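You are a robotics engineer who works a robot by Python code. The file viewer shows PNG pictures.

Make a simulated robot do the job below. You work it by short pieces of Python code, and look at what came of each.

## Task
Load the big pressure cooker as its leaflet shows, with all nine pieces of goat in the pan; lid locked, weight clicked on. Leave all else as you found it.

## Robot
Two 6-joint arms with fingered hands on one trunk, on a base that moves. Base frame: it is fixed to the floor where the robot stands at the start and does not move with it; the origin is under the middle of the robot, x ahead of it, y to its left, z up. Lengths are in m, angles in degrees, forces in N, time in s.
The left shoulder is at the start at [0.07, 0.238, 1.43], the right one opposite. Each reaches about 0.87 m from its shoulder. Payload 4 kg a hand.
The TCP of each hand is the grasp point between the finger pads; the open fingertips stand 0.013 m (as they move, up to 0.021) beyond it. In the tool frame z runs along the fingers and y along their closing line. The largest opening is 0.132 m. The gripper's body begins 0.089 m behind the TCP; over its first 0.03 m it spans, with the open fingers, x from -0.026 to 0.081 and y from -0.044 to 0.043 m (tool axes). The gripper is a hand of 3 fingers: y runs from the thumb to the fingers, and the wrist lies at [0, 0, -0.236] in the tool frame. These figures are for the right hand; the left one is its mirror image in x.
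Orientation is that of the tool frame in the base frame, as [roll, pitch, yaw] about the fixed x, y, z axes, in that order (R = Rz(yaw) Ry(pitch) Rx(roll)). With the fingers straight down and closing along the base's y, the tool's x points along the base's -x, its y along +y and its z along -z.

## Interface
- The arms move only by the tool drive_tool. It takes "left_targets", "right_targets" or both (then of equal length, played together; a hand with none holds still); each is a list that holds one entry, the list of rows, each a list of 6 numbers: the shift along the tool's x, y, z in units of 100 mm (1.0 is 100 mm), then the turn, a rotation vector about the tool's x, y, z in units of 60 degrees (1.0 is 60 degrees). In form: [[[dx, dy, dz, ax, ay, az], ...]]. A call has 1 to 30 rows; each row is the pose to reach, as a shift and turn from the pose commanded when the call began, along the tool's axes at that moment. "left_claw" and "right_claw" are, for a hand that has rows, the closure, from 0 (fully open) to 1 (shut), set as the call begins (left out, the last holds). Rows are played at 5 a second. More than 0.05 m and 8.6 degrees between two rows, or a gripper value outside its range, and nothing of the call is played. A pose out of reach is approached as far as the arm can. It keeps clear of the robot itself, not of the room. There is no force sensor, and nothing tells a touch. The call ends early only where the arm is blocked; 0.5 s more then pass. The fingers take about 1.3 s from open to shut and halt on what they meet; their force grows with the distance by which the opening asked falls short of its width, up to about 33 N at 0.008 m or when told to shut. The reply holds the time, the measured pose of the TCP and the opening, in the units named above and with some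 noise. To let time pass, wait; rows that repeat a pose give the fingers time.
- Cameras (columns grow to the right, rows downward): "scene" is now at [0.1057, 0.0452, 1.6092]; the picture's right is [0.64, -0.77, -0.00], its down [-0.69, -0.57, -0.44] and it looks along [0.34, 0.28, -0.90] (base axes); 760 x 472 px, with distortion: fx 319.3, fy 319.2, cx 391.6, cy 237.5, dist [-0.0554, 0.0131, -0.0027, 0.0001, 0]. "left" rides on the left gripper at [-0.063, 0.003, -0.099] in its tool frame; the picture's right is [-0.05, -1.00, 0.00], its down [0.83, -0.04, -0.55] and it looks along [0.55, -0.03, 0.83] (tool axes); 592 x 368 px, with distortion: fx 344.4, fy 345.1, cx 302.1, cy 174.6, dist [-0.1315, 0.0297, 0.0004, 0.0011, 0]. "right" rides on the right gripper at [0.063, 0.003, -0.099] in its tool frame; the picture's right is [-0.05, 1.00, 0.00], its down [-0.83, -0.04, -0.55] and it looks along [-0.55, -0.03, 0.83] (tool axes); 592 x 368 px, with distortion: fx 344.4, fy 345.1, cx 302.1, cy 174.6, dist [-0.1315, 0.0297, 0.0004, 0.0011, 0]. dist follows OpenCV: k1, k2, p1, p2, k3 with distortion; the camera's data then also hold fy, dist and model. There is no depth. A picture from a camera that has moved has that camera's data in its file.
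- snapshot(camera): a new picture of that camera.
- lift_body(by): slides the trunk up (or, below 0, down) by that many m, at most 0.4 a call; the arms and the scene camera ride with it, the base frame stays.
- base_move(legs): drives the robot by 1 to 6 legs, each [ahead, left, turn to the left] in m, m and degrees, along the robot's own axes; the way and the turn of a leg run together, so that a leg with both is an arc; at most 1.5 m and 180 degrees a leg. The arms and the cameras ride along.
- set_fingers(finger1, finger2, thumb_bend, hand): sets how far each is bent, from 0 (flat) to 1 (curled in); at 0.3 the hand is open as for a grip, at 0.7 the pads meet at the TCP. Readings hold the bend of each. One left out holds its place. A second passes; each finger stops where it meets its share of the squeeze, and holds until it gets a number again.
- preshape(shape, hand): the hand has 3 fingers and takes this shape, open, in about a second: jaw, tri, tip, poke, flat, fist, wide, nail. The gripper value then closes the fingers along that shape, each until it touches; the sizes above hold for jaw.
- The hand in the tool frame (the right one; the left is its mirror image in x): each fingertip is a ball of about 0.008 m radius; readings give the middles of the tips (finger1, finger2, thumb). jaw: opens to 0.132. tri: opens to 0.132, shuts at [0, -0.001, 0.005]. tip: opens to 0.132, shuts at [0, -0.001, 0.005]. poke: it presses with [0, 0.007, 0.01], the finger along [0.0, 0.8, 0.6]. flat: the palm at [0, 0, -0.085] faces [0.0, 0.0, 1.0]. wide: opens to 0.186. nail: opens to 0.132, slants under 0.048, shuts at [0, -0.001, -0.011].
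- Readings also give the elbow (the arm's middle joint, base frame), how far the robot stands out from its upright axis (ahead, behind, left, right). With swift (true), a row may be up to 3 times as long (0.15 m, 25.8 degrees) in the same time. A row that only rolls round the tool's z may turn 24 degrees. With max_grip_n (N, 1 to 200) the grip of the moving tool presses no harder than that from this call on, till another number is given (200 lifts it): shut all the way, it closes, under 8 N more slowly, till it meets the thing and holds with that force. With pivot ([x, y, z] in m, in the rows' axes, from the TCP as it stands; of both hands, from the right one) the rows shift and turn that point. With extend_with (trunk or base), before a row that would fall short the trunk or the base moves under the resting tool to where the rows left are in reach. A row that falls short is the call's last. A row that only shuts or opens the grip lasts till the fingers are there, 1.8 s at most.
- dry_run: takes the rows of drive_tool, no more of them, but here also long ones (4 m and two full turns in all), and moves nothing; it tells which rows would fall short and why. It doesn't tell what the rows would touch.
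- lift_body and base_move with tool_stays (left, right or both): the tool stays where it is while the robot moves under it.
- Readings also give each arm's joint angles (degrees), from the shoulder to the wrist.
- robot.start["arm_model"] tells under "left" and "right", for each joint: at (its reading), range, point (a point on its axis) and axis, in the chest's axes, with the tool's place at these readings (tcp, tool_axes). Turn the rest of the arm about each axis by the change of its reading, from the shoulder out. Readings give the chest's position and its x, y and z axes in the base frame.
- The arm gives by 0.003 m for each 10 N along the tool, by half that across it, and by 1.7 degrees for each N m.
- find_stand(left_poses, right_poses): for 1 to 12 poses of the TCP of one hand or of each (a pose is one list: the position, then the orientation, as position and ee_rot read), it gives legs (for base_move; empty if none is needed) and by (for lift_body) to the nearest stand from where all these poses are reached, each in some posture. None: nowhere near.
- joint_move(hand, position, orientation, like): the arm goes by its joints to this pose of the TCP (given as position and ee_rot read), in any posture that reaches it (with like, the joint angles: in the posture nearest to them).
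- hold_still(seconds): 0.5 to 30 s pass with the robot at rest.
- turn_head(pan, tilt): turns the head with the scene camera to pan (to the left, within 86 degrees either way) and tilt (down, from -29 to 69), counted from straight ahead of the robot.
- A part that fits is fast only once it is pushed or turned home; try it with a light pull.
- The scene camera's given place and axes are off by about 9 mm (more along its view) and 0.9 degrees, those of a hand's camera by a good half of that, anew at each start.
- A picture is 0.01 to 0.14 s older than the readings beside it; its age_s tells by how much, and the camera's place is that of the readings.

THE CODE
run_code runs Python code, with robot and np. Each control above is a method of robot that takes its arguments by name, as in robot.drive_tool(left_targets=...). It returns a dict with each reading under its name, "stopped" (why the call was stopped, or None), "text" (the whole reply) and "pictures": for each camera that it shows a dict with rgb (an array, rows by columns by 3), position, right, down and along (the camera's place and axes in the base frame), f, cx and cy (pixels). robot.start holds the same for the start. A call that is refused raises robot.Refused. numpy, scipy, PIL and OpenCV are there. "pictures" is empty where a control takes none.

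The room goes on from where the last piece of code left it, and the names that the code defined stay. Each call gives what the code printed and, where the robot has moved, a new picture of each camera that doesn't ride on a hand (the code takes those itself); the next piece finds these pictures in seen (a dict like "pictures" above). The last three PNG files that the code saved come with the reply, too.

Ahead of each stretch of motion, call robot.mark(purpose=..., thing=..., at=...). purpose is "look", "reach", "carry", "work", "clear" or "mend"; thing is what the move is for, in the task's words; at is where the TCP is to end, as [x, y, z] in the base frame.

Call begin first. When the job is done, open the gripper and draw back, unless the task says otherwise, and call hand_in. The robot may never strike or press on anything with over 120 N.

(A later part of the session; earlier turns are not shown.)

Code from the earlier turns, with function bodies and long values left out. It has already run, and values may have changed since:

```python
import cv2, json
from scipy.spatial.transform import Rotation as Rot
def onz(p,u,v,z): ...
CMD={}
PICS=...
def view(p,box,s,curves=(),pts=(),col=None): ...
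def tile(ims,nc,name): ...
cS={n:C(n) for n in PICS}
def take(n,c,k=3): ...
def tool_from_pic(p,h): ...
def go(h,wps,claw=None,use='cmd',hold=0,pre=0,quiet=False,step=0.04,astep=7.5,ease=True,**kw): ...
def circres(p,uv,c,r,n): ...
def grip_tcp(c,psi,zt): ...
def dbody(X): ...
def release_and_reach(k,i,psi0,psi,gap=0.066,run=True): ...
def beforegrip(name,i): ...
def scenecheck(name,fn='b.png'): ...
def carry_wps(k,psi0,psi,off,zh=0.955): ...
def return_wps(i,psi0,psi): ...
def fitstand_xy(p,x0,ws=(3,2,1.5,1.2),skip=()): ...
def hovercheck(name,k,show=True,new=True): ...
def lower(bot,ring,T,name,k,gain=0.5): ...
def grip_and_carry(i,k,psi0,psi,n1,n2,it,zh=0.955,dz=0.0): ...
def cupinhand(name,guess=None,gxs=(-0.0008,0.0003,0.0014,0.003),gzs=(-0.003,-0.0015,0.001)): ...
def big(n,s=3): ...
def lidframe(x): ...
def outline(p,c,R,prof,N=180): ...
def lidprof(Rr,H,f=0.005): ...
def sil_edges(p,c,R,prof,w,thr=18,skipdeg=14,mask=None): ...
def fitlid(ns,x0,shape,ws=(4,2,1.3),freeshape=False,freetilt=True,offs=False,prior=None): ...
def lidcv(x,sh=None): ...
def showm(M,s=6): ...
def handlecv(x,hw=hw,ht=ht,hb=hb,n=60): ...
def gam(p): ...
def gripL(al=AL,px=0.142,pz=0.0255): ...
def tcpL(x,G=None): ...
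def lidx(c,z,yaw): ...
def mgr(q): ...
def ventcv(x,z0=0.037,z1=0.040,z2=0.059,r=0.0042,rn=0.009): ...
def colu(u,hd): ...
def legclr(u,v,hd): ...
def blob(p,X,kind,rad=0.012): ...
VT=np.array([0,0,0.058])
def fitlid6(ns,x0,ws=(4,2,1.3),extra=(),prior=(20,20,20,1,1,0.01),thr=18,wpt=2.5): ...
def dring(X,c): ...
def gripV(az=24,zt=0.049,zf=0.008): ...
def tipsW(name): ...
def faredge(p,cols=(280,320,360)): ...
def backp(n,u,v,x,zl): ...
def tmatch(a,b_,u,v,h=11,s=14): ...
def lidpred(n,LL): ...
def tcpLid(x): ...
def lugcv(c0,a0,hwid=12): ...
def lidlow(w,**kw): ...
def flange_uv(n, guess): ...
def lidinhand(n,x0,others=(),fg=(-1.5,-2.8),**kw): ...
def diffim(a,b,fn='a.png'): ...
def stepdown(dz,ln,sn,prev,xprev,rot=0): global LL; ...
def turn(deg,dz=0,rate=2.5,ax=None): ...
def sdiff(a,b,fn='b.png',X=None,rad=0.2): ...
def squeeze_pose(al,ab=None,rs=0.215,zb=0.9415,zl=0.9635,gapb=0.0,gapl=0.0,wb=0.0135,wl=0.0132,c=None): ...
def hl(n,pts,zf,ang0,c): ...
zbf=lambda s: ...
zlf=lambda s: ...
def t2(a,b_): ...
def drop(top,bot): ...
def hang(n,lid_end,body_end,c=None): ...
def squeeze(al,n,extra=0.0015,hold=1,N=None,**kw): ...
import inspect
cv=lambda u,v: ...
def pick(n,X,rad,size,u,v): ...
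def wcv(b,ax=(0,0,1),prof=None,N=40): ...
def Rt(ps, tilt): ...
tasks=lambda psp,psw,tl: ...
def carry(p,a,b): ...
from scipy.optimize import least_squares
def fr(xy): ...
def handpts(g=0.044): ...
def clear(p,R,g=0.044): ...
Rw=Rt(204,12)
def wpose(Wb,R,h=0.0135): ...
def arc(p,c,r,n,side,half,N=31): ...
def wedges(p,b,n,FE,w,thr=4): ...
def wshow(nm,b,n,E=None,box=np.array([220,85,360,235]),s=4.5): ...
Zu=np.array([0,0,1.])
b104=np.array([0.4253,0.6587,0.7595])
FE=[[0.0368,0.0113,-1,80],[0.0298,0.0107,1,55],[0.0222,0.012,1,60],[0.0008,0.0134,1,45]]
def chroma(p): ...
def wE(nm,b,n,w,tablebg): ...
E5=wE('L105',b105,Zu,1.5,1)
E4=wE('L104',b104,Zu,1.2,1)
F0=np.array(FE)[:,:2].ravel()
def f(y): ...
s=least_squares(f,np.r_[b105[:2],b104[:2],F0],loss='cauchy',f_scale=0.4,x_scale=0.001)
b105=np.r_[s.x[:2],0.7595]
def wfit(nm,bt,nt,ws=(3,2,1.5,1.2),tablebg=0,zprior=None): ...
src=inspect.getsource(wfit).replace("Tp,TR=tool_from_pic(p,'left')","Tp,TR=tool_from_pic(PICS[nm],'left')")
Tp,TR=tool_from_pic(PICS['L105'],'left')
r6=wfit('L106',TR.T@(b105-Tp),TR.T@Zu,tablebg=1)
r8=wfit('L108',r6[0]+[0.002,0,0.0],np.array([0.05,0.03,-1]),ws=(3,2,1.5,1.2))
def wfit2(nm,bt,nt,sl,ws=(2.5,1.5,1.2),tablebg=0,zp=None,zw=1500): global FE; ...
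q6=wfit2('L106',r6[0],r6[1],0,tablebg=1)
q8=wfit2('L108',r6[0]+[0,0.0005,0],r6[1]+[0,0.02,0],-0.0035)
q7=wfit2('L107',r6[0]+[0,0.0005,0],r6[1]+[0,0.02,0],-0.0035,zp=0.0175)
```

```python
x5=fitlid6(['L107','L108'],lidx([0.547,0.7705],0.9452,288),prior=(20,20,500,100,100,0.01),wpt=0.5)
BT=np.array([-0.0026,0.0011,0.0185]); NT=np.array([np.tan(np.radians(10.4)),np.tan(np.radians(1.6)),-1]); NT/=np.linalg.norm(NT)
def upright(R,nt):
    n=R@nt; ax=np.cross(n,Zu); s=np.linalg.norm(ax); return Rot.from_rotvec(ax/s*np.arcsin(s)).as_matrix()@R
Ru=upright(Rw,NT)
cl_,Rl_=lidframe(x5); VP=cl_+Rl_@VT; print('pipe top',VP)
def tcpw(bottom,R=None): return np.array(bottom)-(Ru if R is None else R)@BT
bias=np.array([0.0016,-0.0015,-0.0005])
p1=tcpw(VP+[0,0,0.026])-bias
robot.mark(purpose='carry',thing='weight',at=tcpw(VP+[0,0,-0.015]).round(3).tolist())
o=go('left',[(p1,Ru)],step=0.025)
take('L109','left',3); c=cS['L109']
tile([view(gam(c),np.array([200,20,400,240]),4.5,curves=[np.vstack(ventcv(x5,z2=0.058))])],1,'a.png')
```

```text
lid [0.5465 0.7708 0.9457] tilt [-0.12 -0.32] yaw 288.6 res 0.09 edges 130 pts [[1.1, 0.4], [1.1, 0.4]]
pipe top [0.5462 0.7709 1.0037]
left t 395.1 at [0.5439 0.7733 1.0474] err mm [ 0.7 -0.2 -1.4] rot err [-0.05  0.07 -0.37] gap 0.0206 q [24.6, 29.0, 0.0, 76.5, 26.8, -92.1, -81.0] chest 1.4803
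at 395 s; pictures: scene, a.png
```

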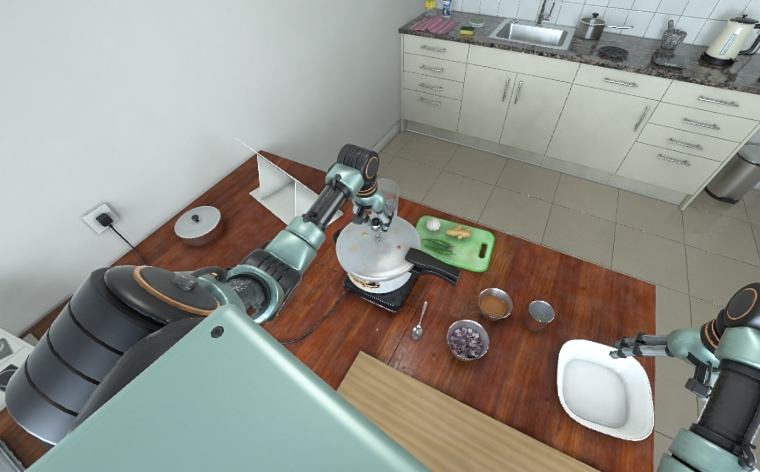

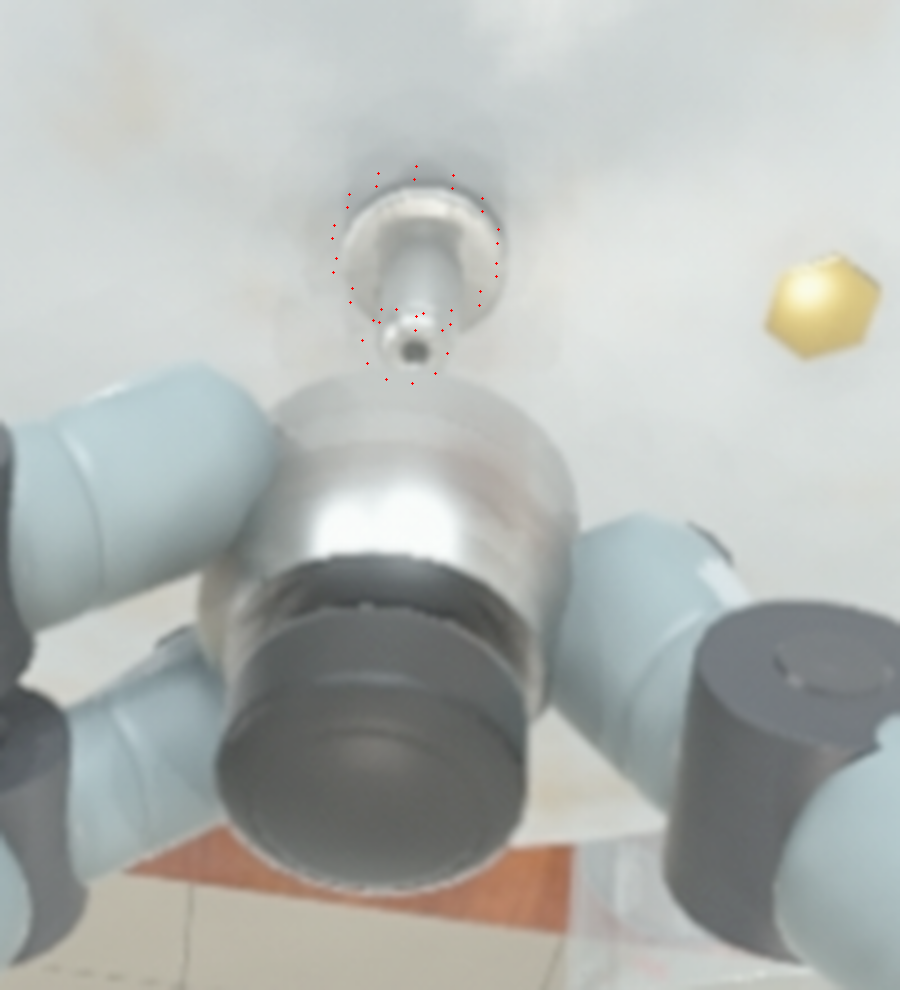

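```python
uvp=(200+(414+.5)/4.5-.5,20+(350+.5)/4.5-.5)
x6=fitlid6(['L109'],x5,extra=[(cS['L109'],VT,np.array(uvp))],prior=(20,20,200,100,100,0.01),wpt=1.0)
q9=wfit2('L109',BT,NT,-0.0035,zp=0.0175)
Tp,TR=tool_from_pic(PICS['L109'],'left')
for zz in (1.002,1.003,1.004): 
    X=onz(c,*uvp,zz); print(zz,X.round(4),'minus weight bottom',(X-(Tp+TR@q9[0])).round(4))
cl_,Rl_=lidframe(x6); print('top by lid fit',cl_+Rl_@VT, 'Tp',Tp,'cmd',CMD['left'][0])
tile([view(gam(c),np.array([0,0,592,368]),2.5,curves=[np.vstack(lidcv(x6)),np.vstack(ventcv(x6,z2=0.058))])],1,'a.png')
```

```text
lid [0.5468 0.7722 0.9449] tilt [ 0.19 -0.16] yaw 288.5 res 0.08 edges 30 pts [[-0.3, 0.1], [0.2, -0.1], [0.5, 0.0]]
L109 bottom [-0.0023  0.0011  0.0194] deg [10.5  2.1] slide -0.0035 mid [0.     0.0016 0.0066] res 0.19 [30, 28, 31, 21] world axis tilt [ 0.4 -0.3]
1.002 [0.5471 0.7723 1.002 ] minus weight bottom [ 0.0015  0.     -0.026 ]
1.003 [0.5465 0.7721 1.003 ] minus weight bottom [ 0.0009 -0.0002 -0.025 ]
1.004 [0.5459 0.7719 1.004 ] minus weight bottom [ 0.0003 -0.0004 -0.024 ]
top by lid fit [0.5466 0.772  1.0029] Tp [0.5439 0.7733 1.0474] cmd [0.5432 0.7736 1.0488]
at 395 s; pictures: a.png
```

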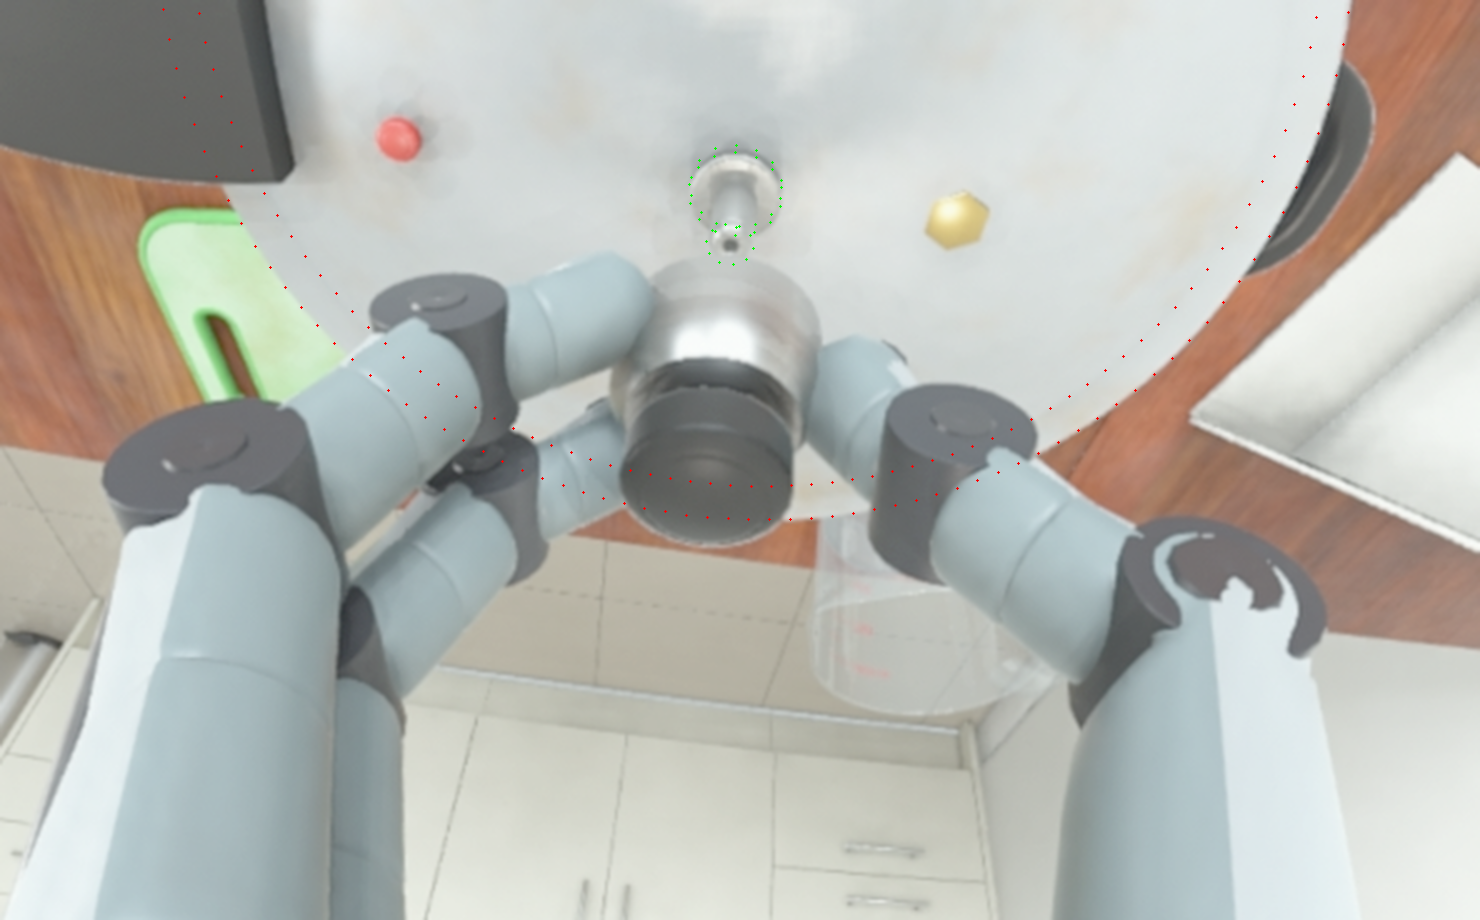

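```python
p2=CMD['left'][0]+[0.0005,-0.0002,-0.018]
robot.mark(purpose='carry',thing='weight',at=p2.round(3).tolist())
o=go('left',[(p2,Ru)],step=0.008)
take('L110','left',3); c=cS['L110']
x7=fitlid6(['L110'],x6,prior=(20,20,1500,500,500,0.01),wpt=2.0)
q10=wfit2('L110',BT,NT,-0.0035,zp=0.0175)
Tp,TR=tool_from_pic(PICS['L110'],'left'); cl_,Rl_=lidframe(x7); print('top - weight bottom',(cl_+Rl_@VT-(Tp+TR@q10[0])).round(4),'with x6',(lidframe(x6)[0]+lidframe(x6)[1]@VT-(Tp+TR@q10[0])).round(4))
tile([view(gam(c),np.array([200,20,400,240]),4.5,curves=[np.vstack(ventcv(x7,z2=0.058))])],1,'a.png')
```

```text
left t 396.2 at [0.5456 0.7726 1.0302] err mm [ 1.9 -0.8 -0.6] rot err [-0.05 -0.04 -0.25] gap 0.0206 q [24.7, 27.8, 0.0, 73.6, 25.6, -89.3, -82.0] chest 1.4803
 lid [0.5462 0.7712 0.9452] tilt [ 0.23 -0.33] yaw 288.7 res 0.1 edges 43 pts [[-0.1, 0.1], [0.3, 0.1]]
L110 bottom [-0.0027  0.0009  0.0181] deg [10.   2.4] slide -0.0037 mid [-0.0005  0.0014  0.0053] res 0.22 [31, 27, 30, 22] world axis tilt [-0.1 -0.9]
top - weight bottom [-0.0008 -0.0006 -0.0087] with x6 [-0.0001  0.0004 -0.009 ]
at 396 s; pictures: scene, a.png
```

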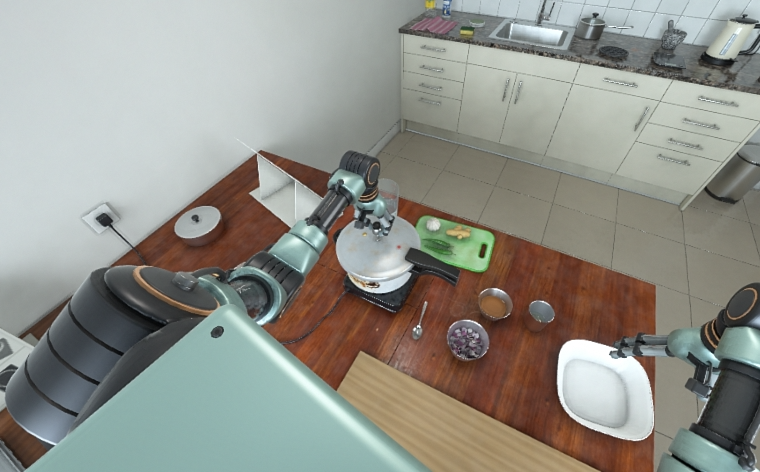

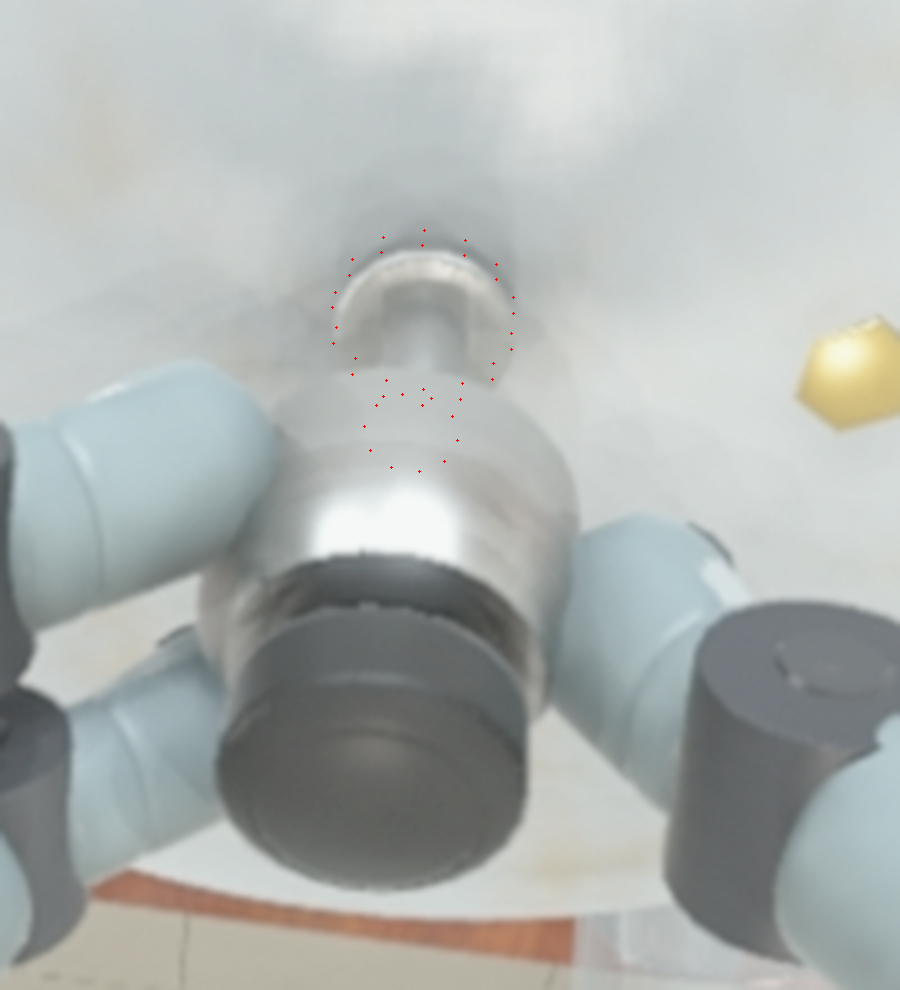

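```python
p3=CMD['left'][0]+[-0.0007,-0.0002,-0.016]
robot.mark(purpose='work',thing='weight',at=p3.round(3).tolist())
o=go('left',[(p3,Ru)],step=0.004,ease=False)
def wcheck(nm,sl=-0.002):
    take(nm,'left',3); c=cS[nm]
    x=fitlid6([nm],x7,prior=(20,20,1500,500,500,0.01),wpt=2.0)
    q=wfit2(nm,BT,NT,sl,ws=(5,3,1.5,1.2),zp=0.0175)
    Tp,TR=tool_from_pic(PICS[nm],'left'); cl_,Rl_=lidframe(x); print('pipe top - barrel bottom',(cl_+Rl_@VT-(Tp+TR@q[0])).round(4),'TCP',Tp)
    tile([view(gam(c),np.array([200,20,400,240]),4.5),cv2.resize(q[3],(924,990))],2,'a.png'); return q
q=wcheck('L111')
```

```text
left t 397.5 at [0.544  0.7735 1.0193] err mm [1.  0.4 4.5] rot err [ 0.19 -0.27 -0.25] gap 0.0208 q [24.4, 27.3, 0.0, 71.9, 25.1, -87.2, -82.6] chest 1.4808
 lid [0.5459 0.7723 0.9458] tilt [ 0.41 -0.34] yaw 288.7 res 0.1 edges 47 pts [[-0.1, 0.0], [0.1, 0.1]]
L111 bottom [-0.0022  0.0011  0.0189] deg [9.8 2. ] slide -0.0002 mid [-0.      0.0016  0.0061] res 0.2 [31, 28, 28, 28] world axis tilt [-0.7 -0.8]
pipe top - barrel bottom [-0.0003 -0.0007  0.0034] TCP [0.544  0.7735 1.0193]
at 398 s; pictures: scene, a.png
```

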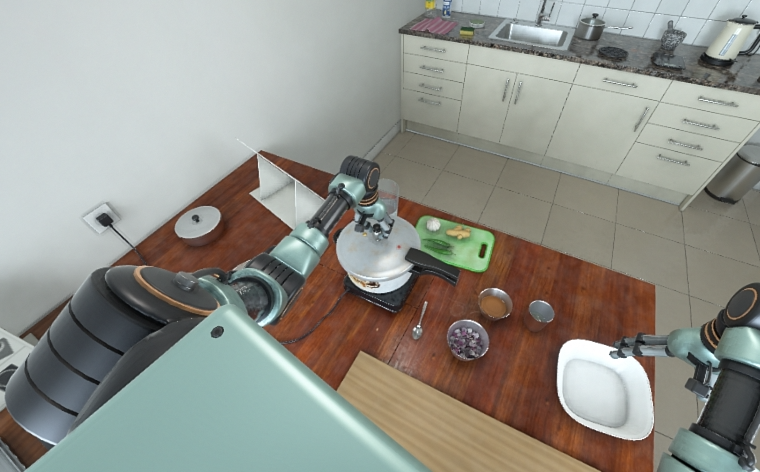

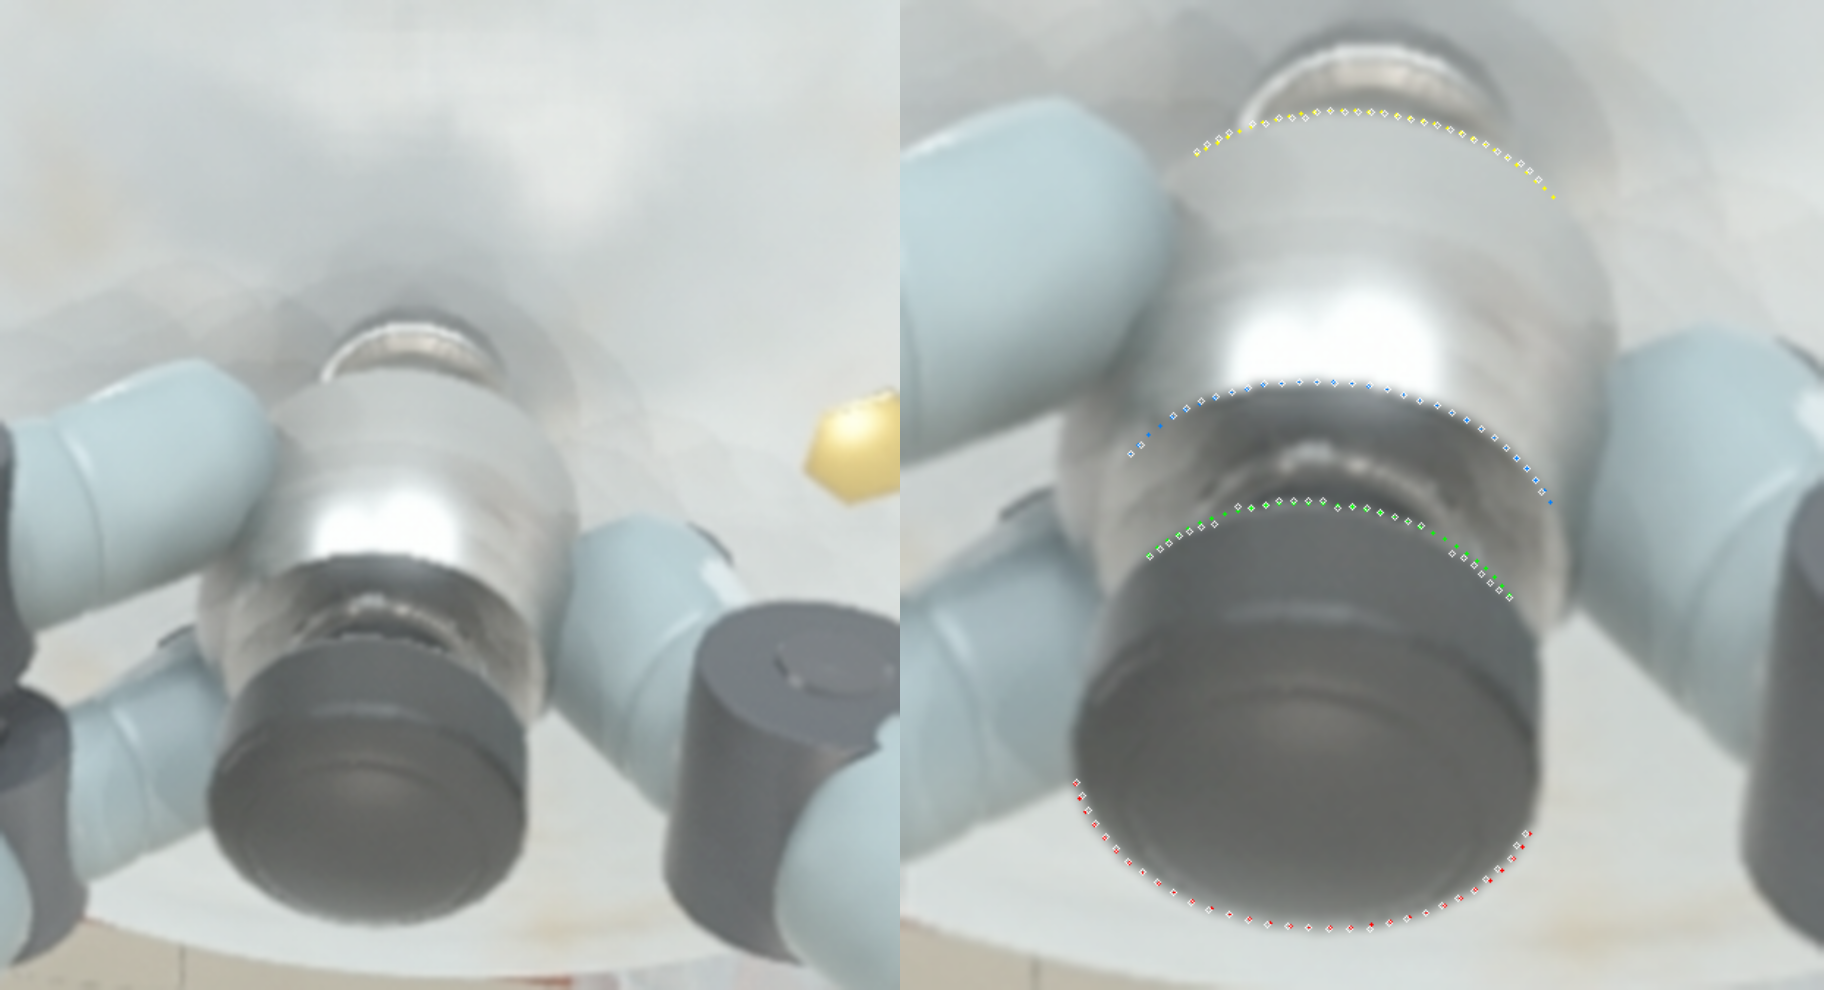

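```python
p4=CMD['left'][0]+[-0.0003,-0.0006,-0.0035]
robot.mark(purpose='work',thing='weight',at=p4.round(3).tolist())
o=go('left',[(p4,Ru)],step=0.002,ease=False,hold=1)
q=wcheck('L112',-0.0005)
```

```text
left t 398.6 at [0.5446 0.7719 1.0092] err mm [ 1.9 -0.7 -2.2] rot err [ 0.06 -0.05 -0.33] gap 0.0209 q [23.9, 27.0, 0.0, 71.4, 24.9, -86.4, -82.7] chest 1.4808
 lid [0.5451 0.7708 0.9456] tilt [ 0.51 -0.44] yaw 288.8 res 0.1 edges 41 pts [[-0.1, 0.1], [0.1, 0.1]]
L112 bottom [-0.0027  0.001   0.0181] deg [9.5 1.8] slide -0.0037 mid [-0.0005  0.0014  0.0053] res 0.24 [31, 28, 29, 31] world axis tilt [-0.8 -0.6]
pipe top - barrel bottom [-0.0012 -0.0005  0.0126] TCP [0.5446 0.7719 1.0092]
at 399 s; pictures: scene, a.png
```

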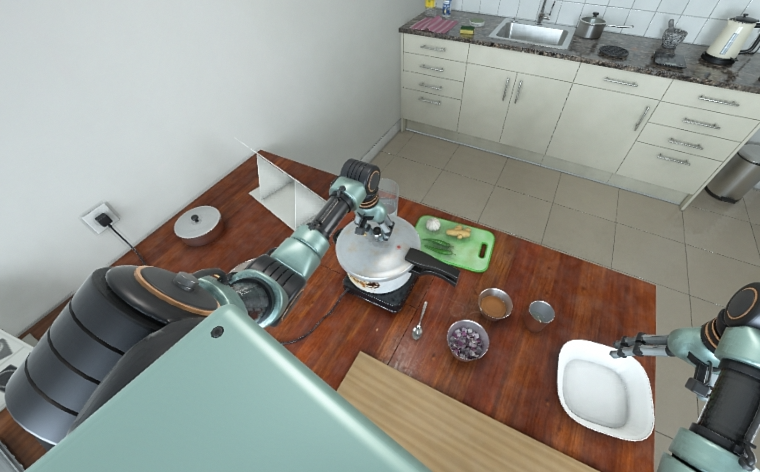

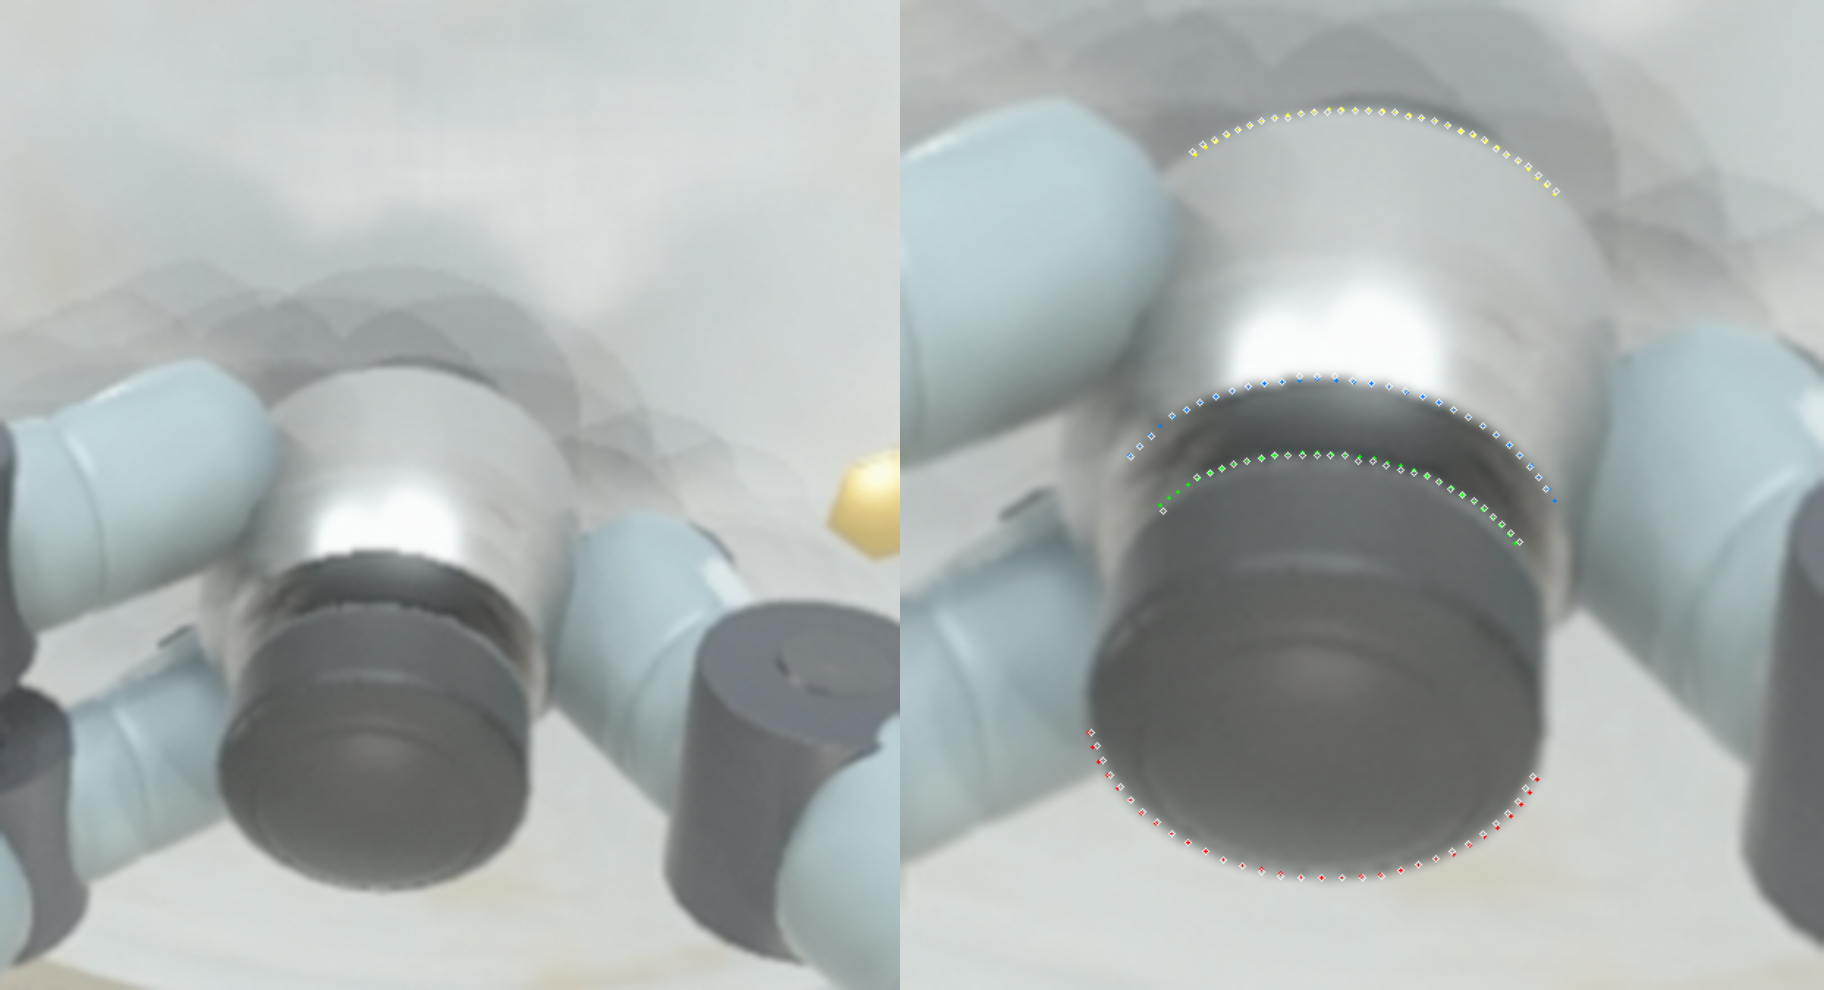

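```python
p5=CMD['left'][0]+[-0.0005,-0.0001,-0.009]
robot.mark(purpose='work',thing='weight',at=p5.round(3).tolist())
o=go('left',[(p5,Ru)],step=0.003,ease=False,hold=1)
q=wcheck('L113',-0.0005)
```

```text
left t 399.6 at [0.5456 0.7747 1.0029] err mm [3.3 2.2 0.6] rot err [ 0.07 -0.13 -0.35] gap 0.0208 q [24.0, 26.5, 0.0, 70.1, 24.5, -85.1, -83.1] chest 1.481
 lid [0.5456 0.7727 0.9452] tilt [ 0.32 -0.29] yaw 288.8 res 0.1 edges 41 pts [[-0.1, 0.0], [0.3, 0.1]]
L113 bottom [-0.0021  0.0008  0.0195] deg [11.6  2. ] slide 0.0 mid [0.0006 0.0013 0.0068] res 0.2 [31, 28, 29, 31] world axis tilt [1.1 0.1]
pipe top - barrel bottom [-0.0022 -0.0017  0.0199] TCP [0.5456 0.7747 1.0029]
at 400 s; pictures: scene, a.png
```

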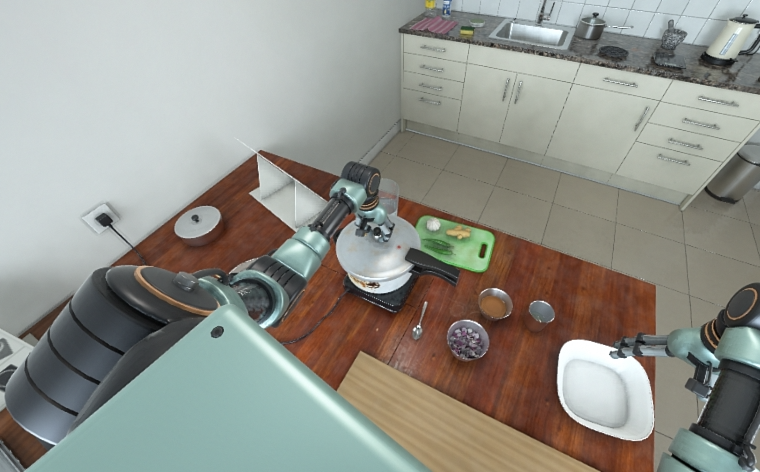

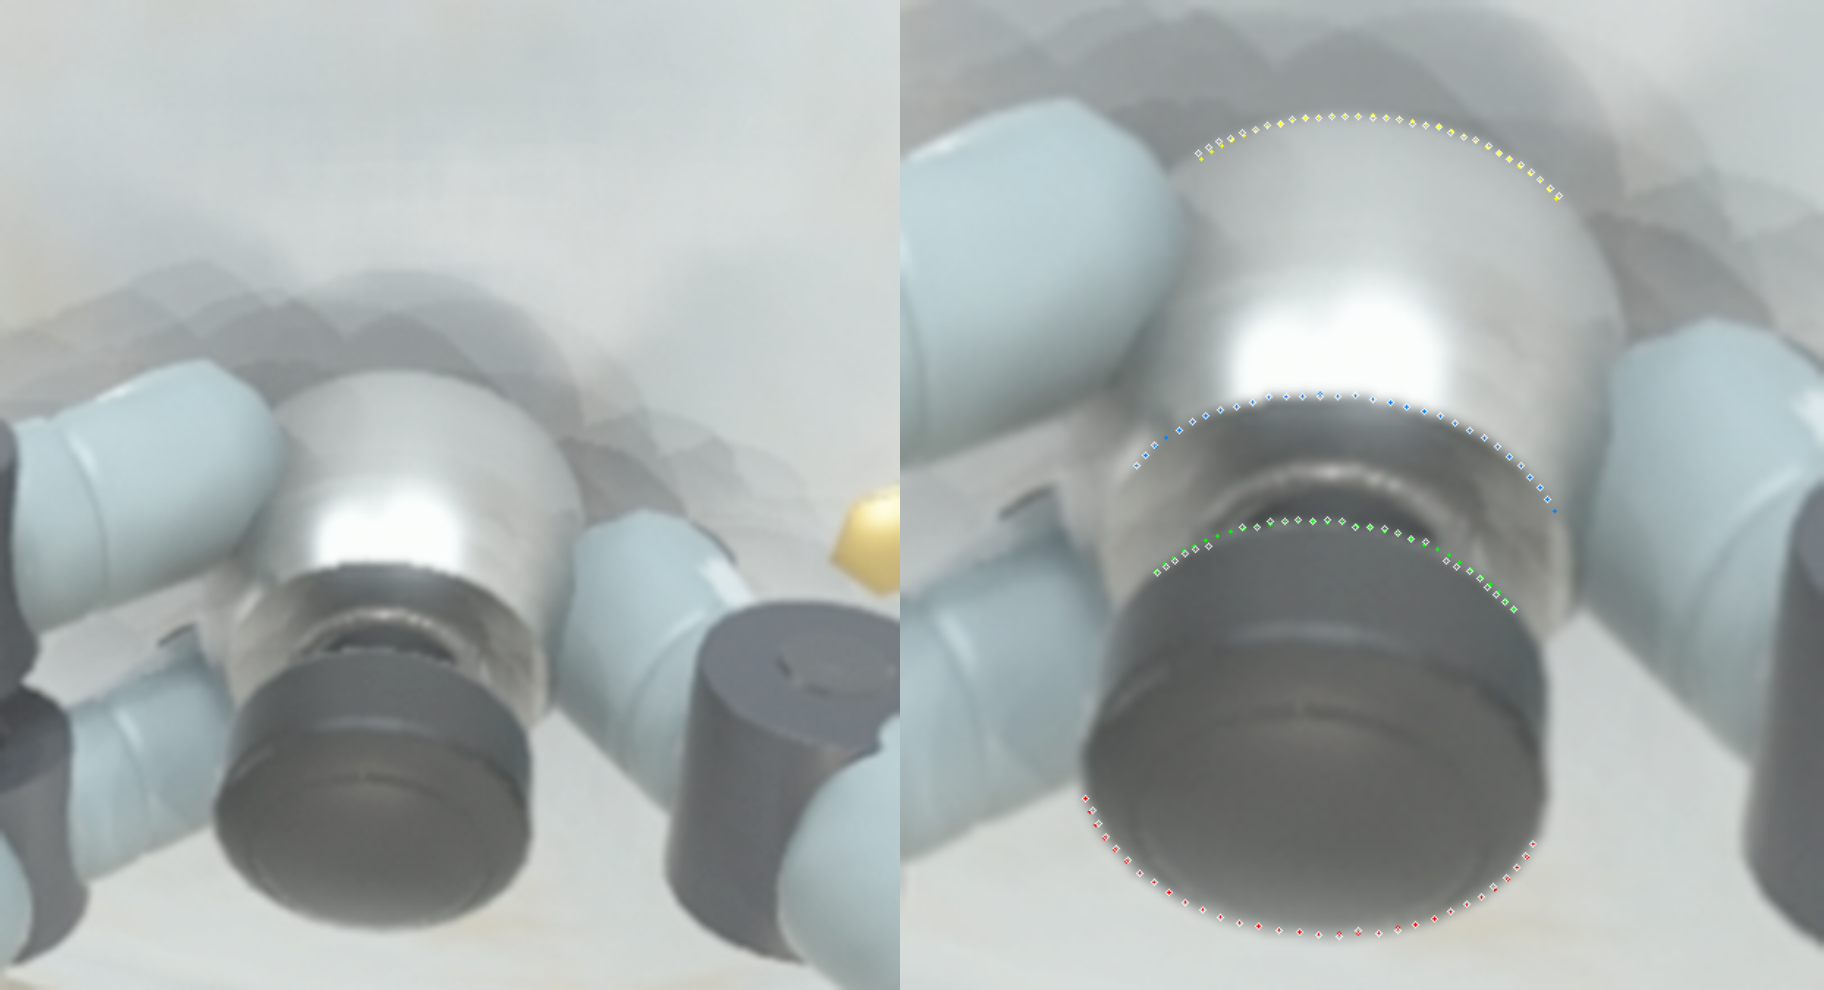

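```python
p6=CMD['left'][0]+[-0.0003,-0.0003,-0.0045]
robot.mark(purpose='work',thing='weight',at=p6.round(3).tolist())
o=go('left',[(p6,Ru)],step=0.0023,ease=False,hold=1)
q=wcheck('L114',0.0)
```

```text
left t 400.3 at [0.546  0.7732 1.0012] err mm [4.1 1.1 3.4] rot err [ 0.3  -0.37 -0.32] gap 0.0209 q [24.1, 26.5, 0.0, 69.7, 24.3, -84.6, -83.3] chest 1.48
 lid [0.5461 0.7714 0.9439] tilt [ 0.49 -0.33] yaw 288.9 res 0.1 edges 40 pts [[-0.2, 0.0], [0.2, 0.1]]
L114 bottom [-0.002   0.0008  0.0192] deg [11.9  1.9] slide 0.0001 mid [0.0007 0.0012 0.0065] res 0.2 [31, 28, 30, 31] world axis tilt [1.1 0. ]
pipe top - barrel bottom [-0.0022 -0.0017  0.02  ] TCP [0.546  0.7732 1.0012]
at 400 s; pictures: scene, a.png
```

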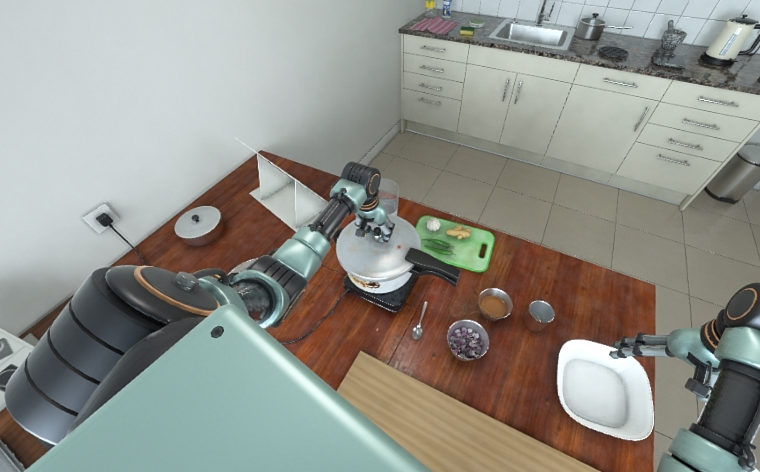

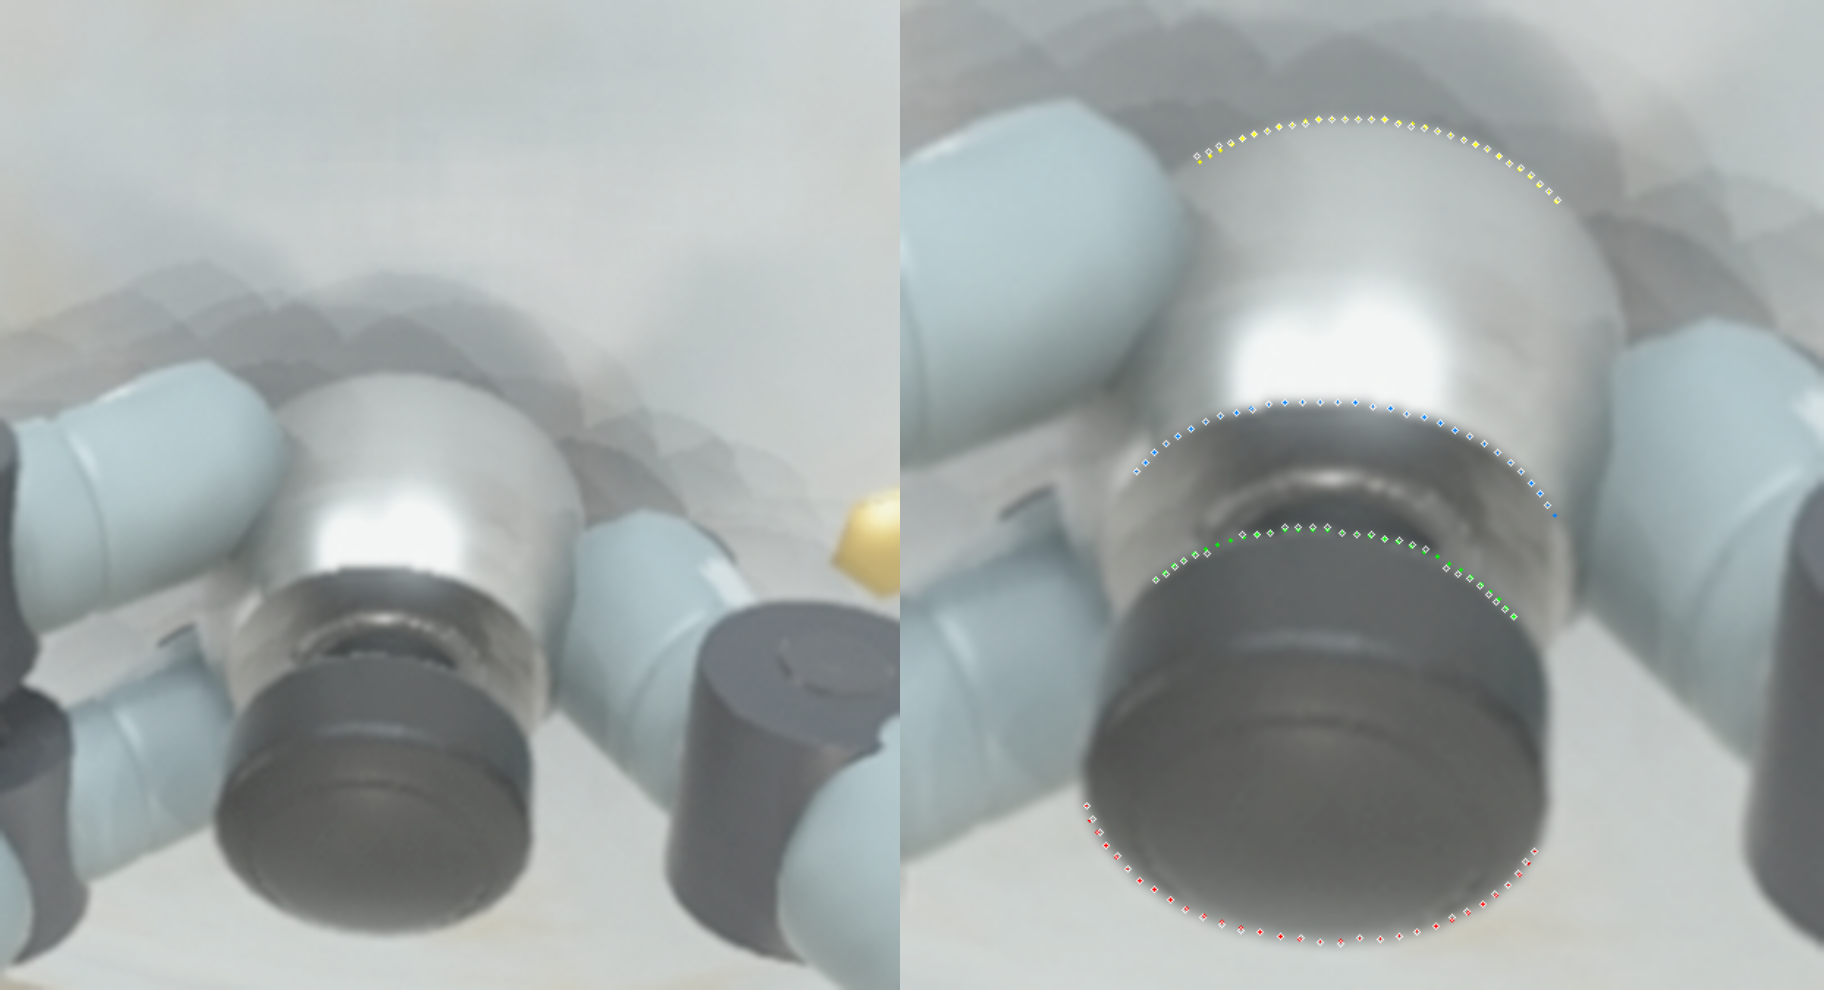

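```python
pc_=CMD['left'][0]
pn=pc_+[0.002,0.001,0.0042]
robot.mark(purpose='work',thing='weight',at=(pn+[0,0,0.009]).round(3).tolist())
o=go('left',[(pn,Ru,0.0025),(pn,Ru),(pn+[0,0,0.0095],Ru,0.002)],ease=False,claw=1.0,max_grip_n=2)
print(o['left_fingertips'])
take('L115','left',3)
tile([view(gam(cS[n]),np.array([200,20,400,240]),4.5) for n in ['L114','L115']],2,'b.png')
```

```text
left t 402.1 at [0.5455 0.7725 1.0102] err mm [ 1.6 -0.7 -1.3] rot err [-0.03  0.02 -0.27] gap 0.0231 q [24.2, 26.8, 0.0, 71.2, 24.7, -86.5, -82.7] chest 1.4808
[[-0.0119, 0.0199, 0.0048], [0.0119, 0.019, 0.0045], [0.0, -0.02, 0.004]]
at 402 s; pictures: scene, b.png
```

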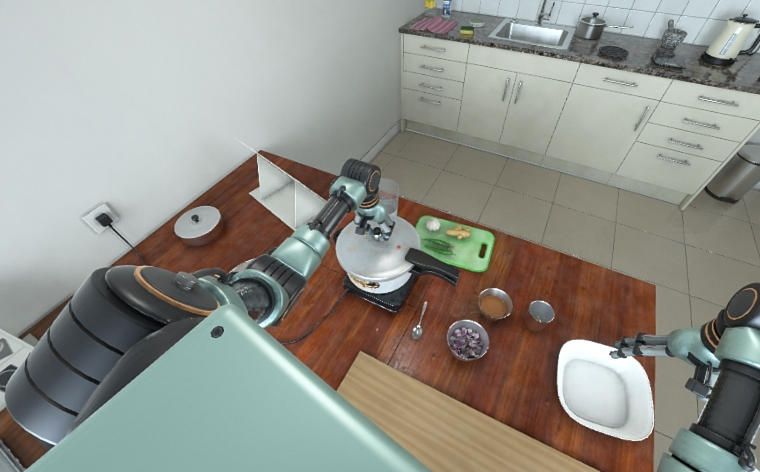

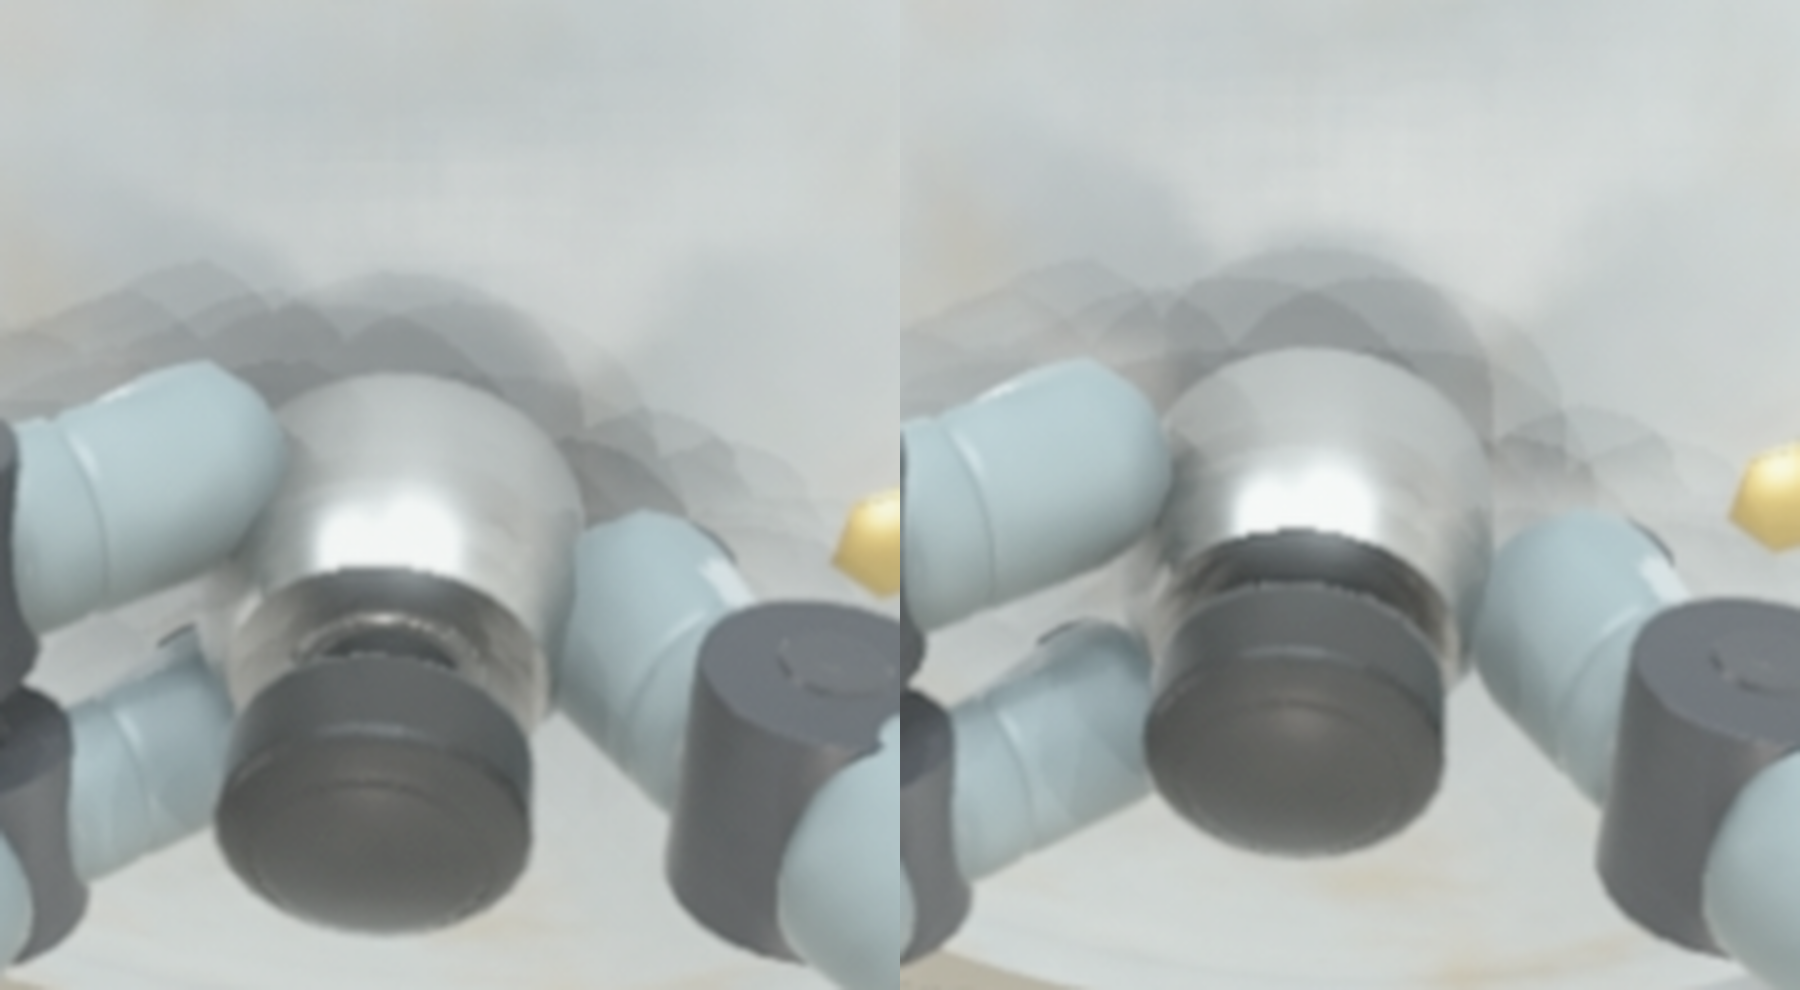

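```python
def knobz(nm,bt,sl,zp):
    x=fitlid6([nm],x7,prior=(20,20,1500,500,500,0.01),wpt=2.0)
    q=wfit2(nm,bt,NT,sl,ws=(3,1.5,1.2),zp=zp,zw=300)
    Tp,TR=tool_from_pic(PICS[nm],'left'); cl_,Rl_=lidframe(x); n=TR@q[1]; b=Tp+TR@q[0]
    print('   spindle foot - pipe top',(b+q[2]*n-(cl_+Rl_@VT)).round(4)); return q[3]
ims=[knobz('L112',BT,-0.0035,0.018),knobz('L114',BT,0,0.018),knobz('L115',BT+[-0.0006,-0.001,0.004],-0.0035,0.022)]
tile(ims,3,'a.png')
```

```text
lid [0.5451 0.7708 0.9456] tilt [ 0.51 -0.44] yaw 288.8 res 0.1 edges 41 pts [[-0.1, 0.1], [0.1, 0.1]]
L112 bottom [-0.0025  0.001   0.0186] deg [9.6 1.8] slide -0.0036 mid [-0.0003  0.0014  0.0058] res 0.2 [31, 27, 30, 31] world axis tilt [-0.7 -0.6]
   spindle foot - pipe top [ 0.0015  0.0006 -0.0166]
 lid [0.5461 0.7714 0.9439] tilt [ 0.49 -0.33] yaw 288.9 res 0.1 edges 40 pts [[-0.2, 0.0], [0.2, 0.1]]
L114 bottom [-0.002   0.0008  0.0193] deg [11.9  1.9] slide 0.0001 mid [0.0007 0.0013 0.0066] res 0.2 [31, 28, 30, 31] world axis tilt [1.1 0. ]
   spindle foot - pipe top [ 0.0023  0.0017 -0.0199]
 lid [0.5459 0.7717 0.9453] tilt [ 0.35 -0.38] yaw 288.9 res 0.11 edges 36 pts [[-0.1, 0.1], [0.2, 0.1]]
L115 bottom [-0.0027 -0.      0.0228] deg [11.2  1.4] slide -0.0035 mid [-0.0002  0.0003  0.0101] res 0.2 [31, 29, 29, 31] world axis tilt [0.7 0.5]
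   spindle foot - pipe top [ 0.0015  0.0012 -0.0195]
at 402 s; pictures: a.png
```

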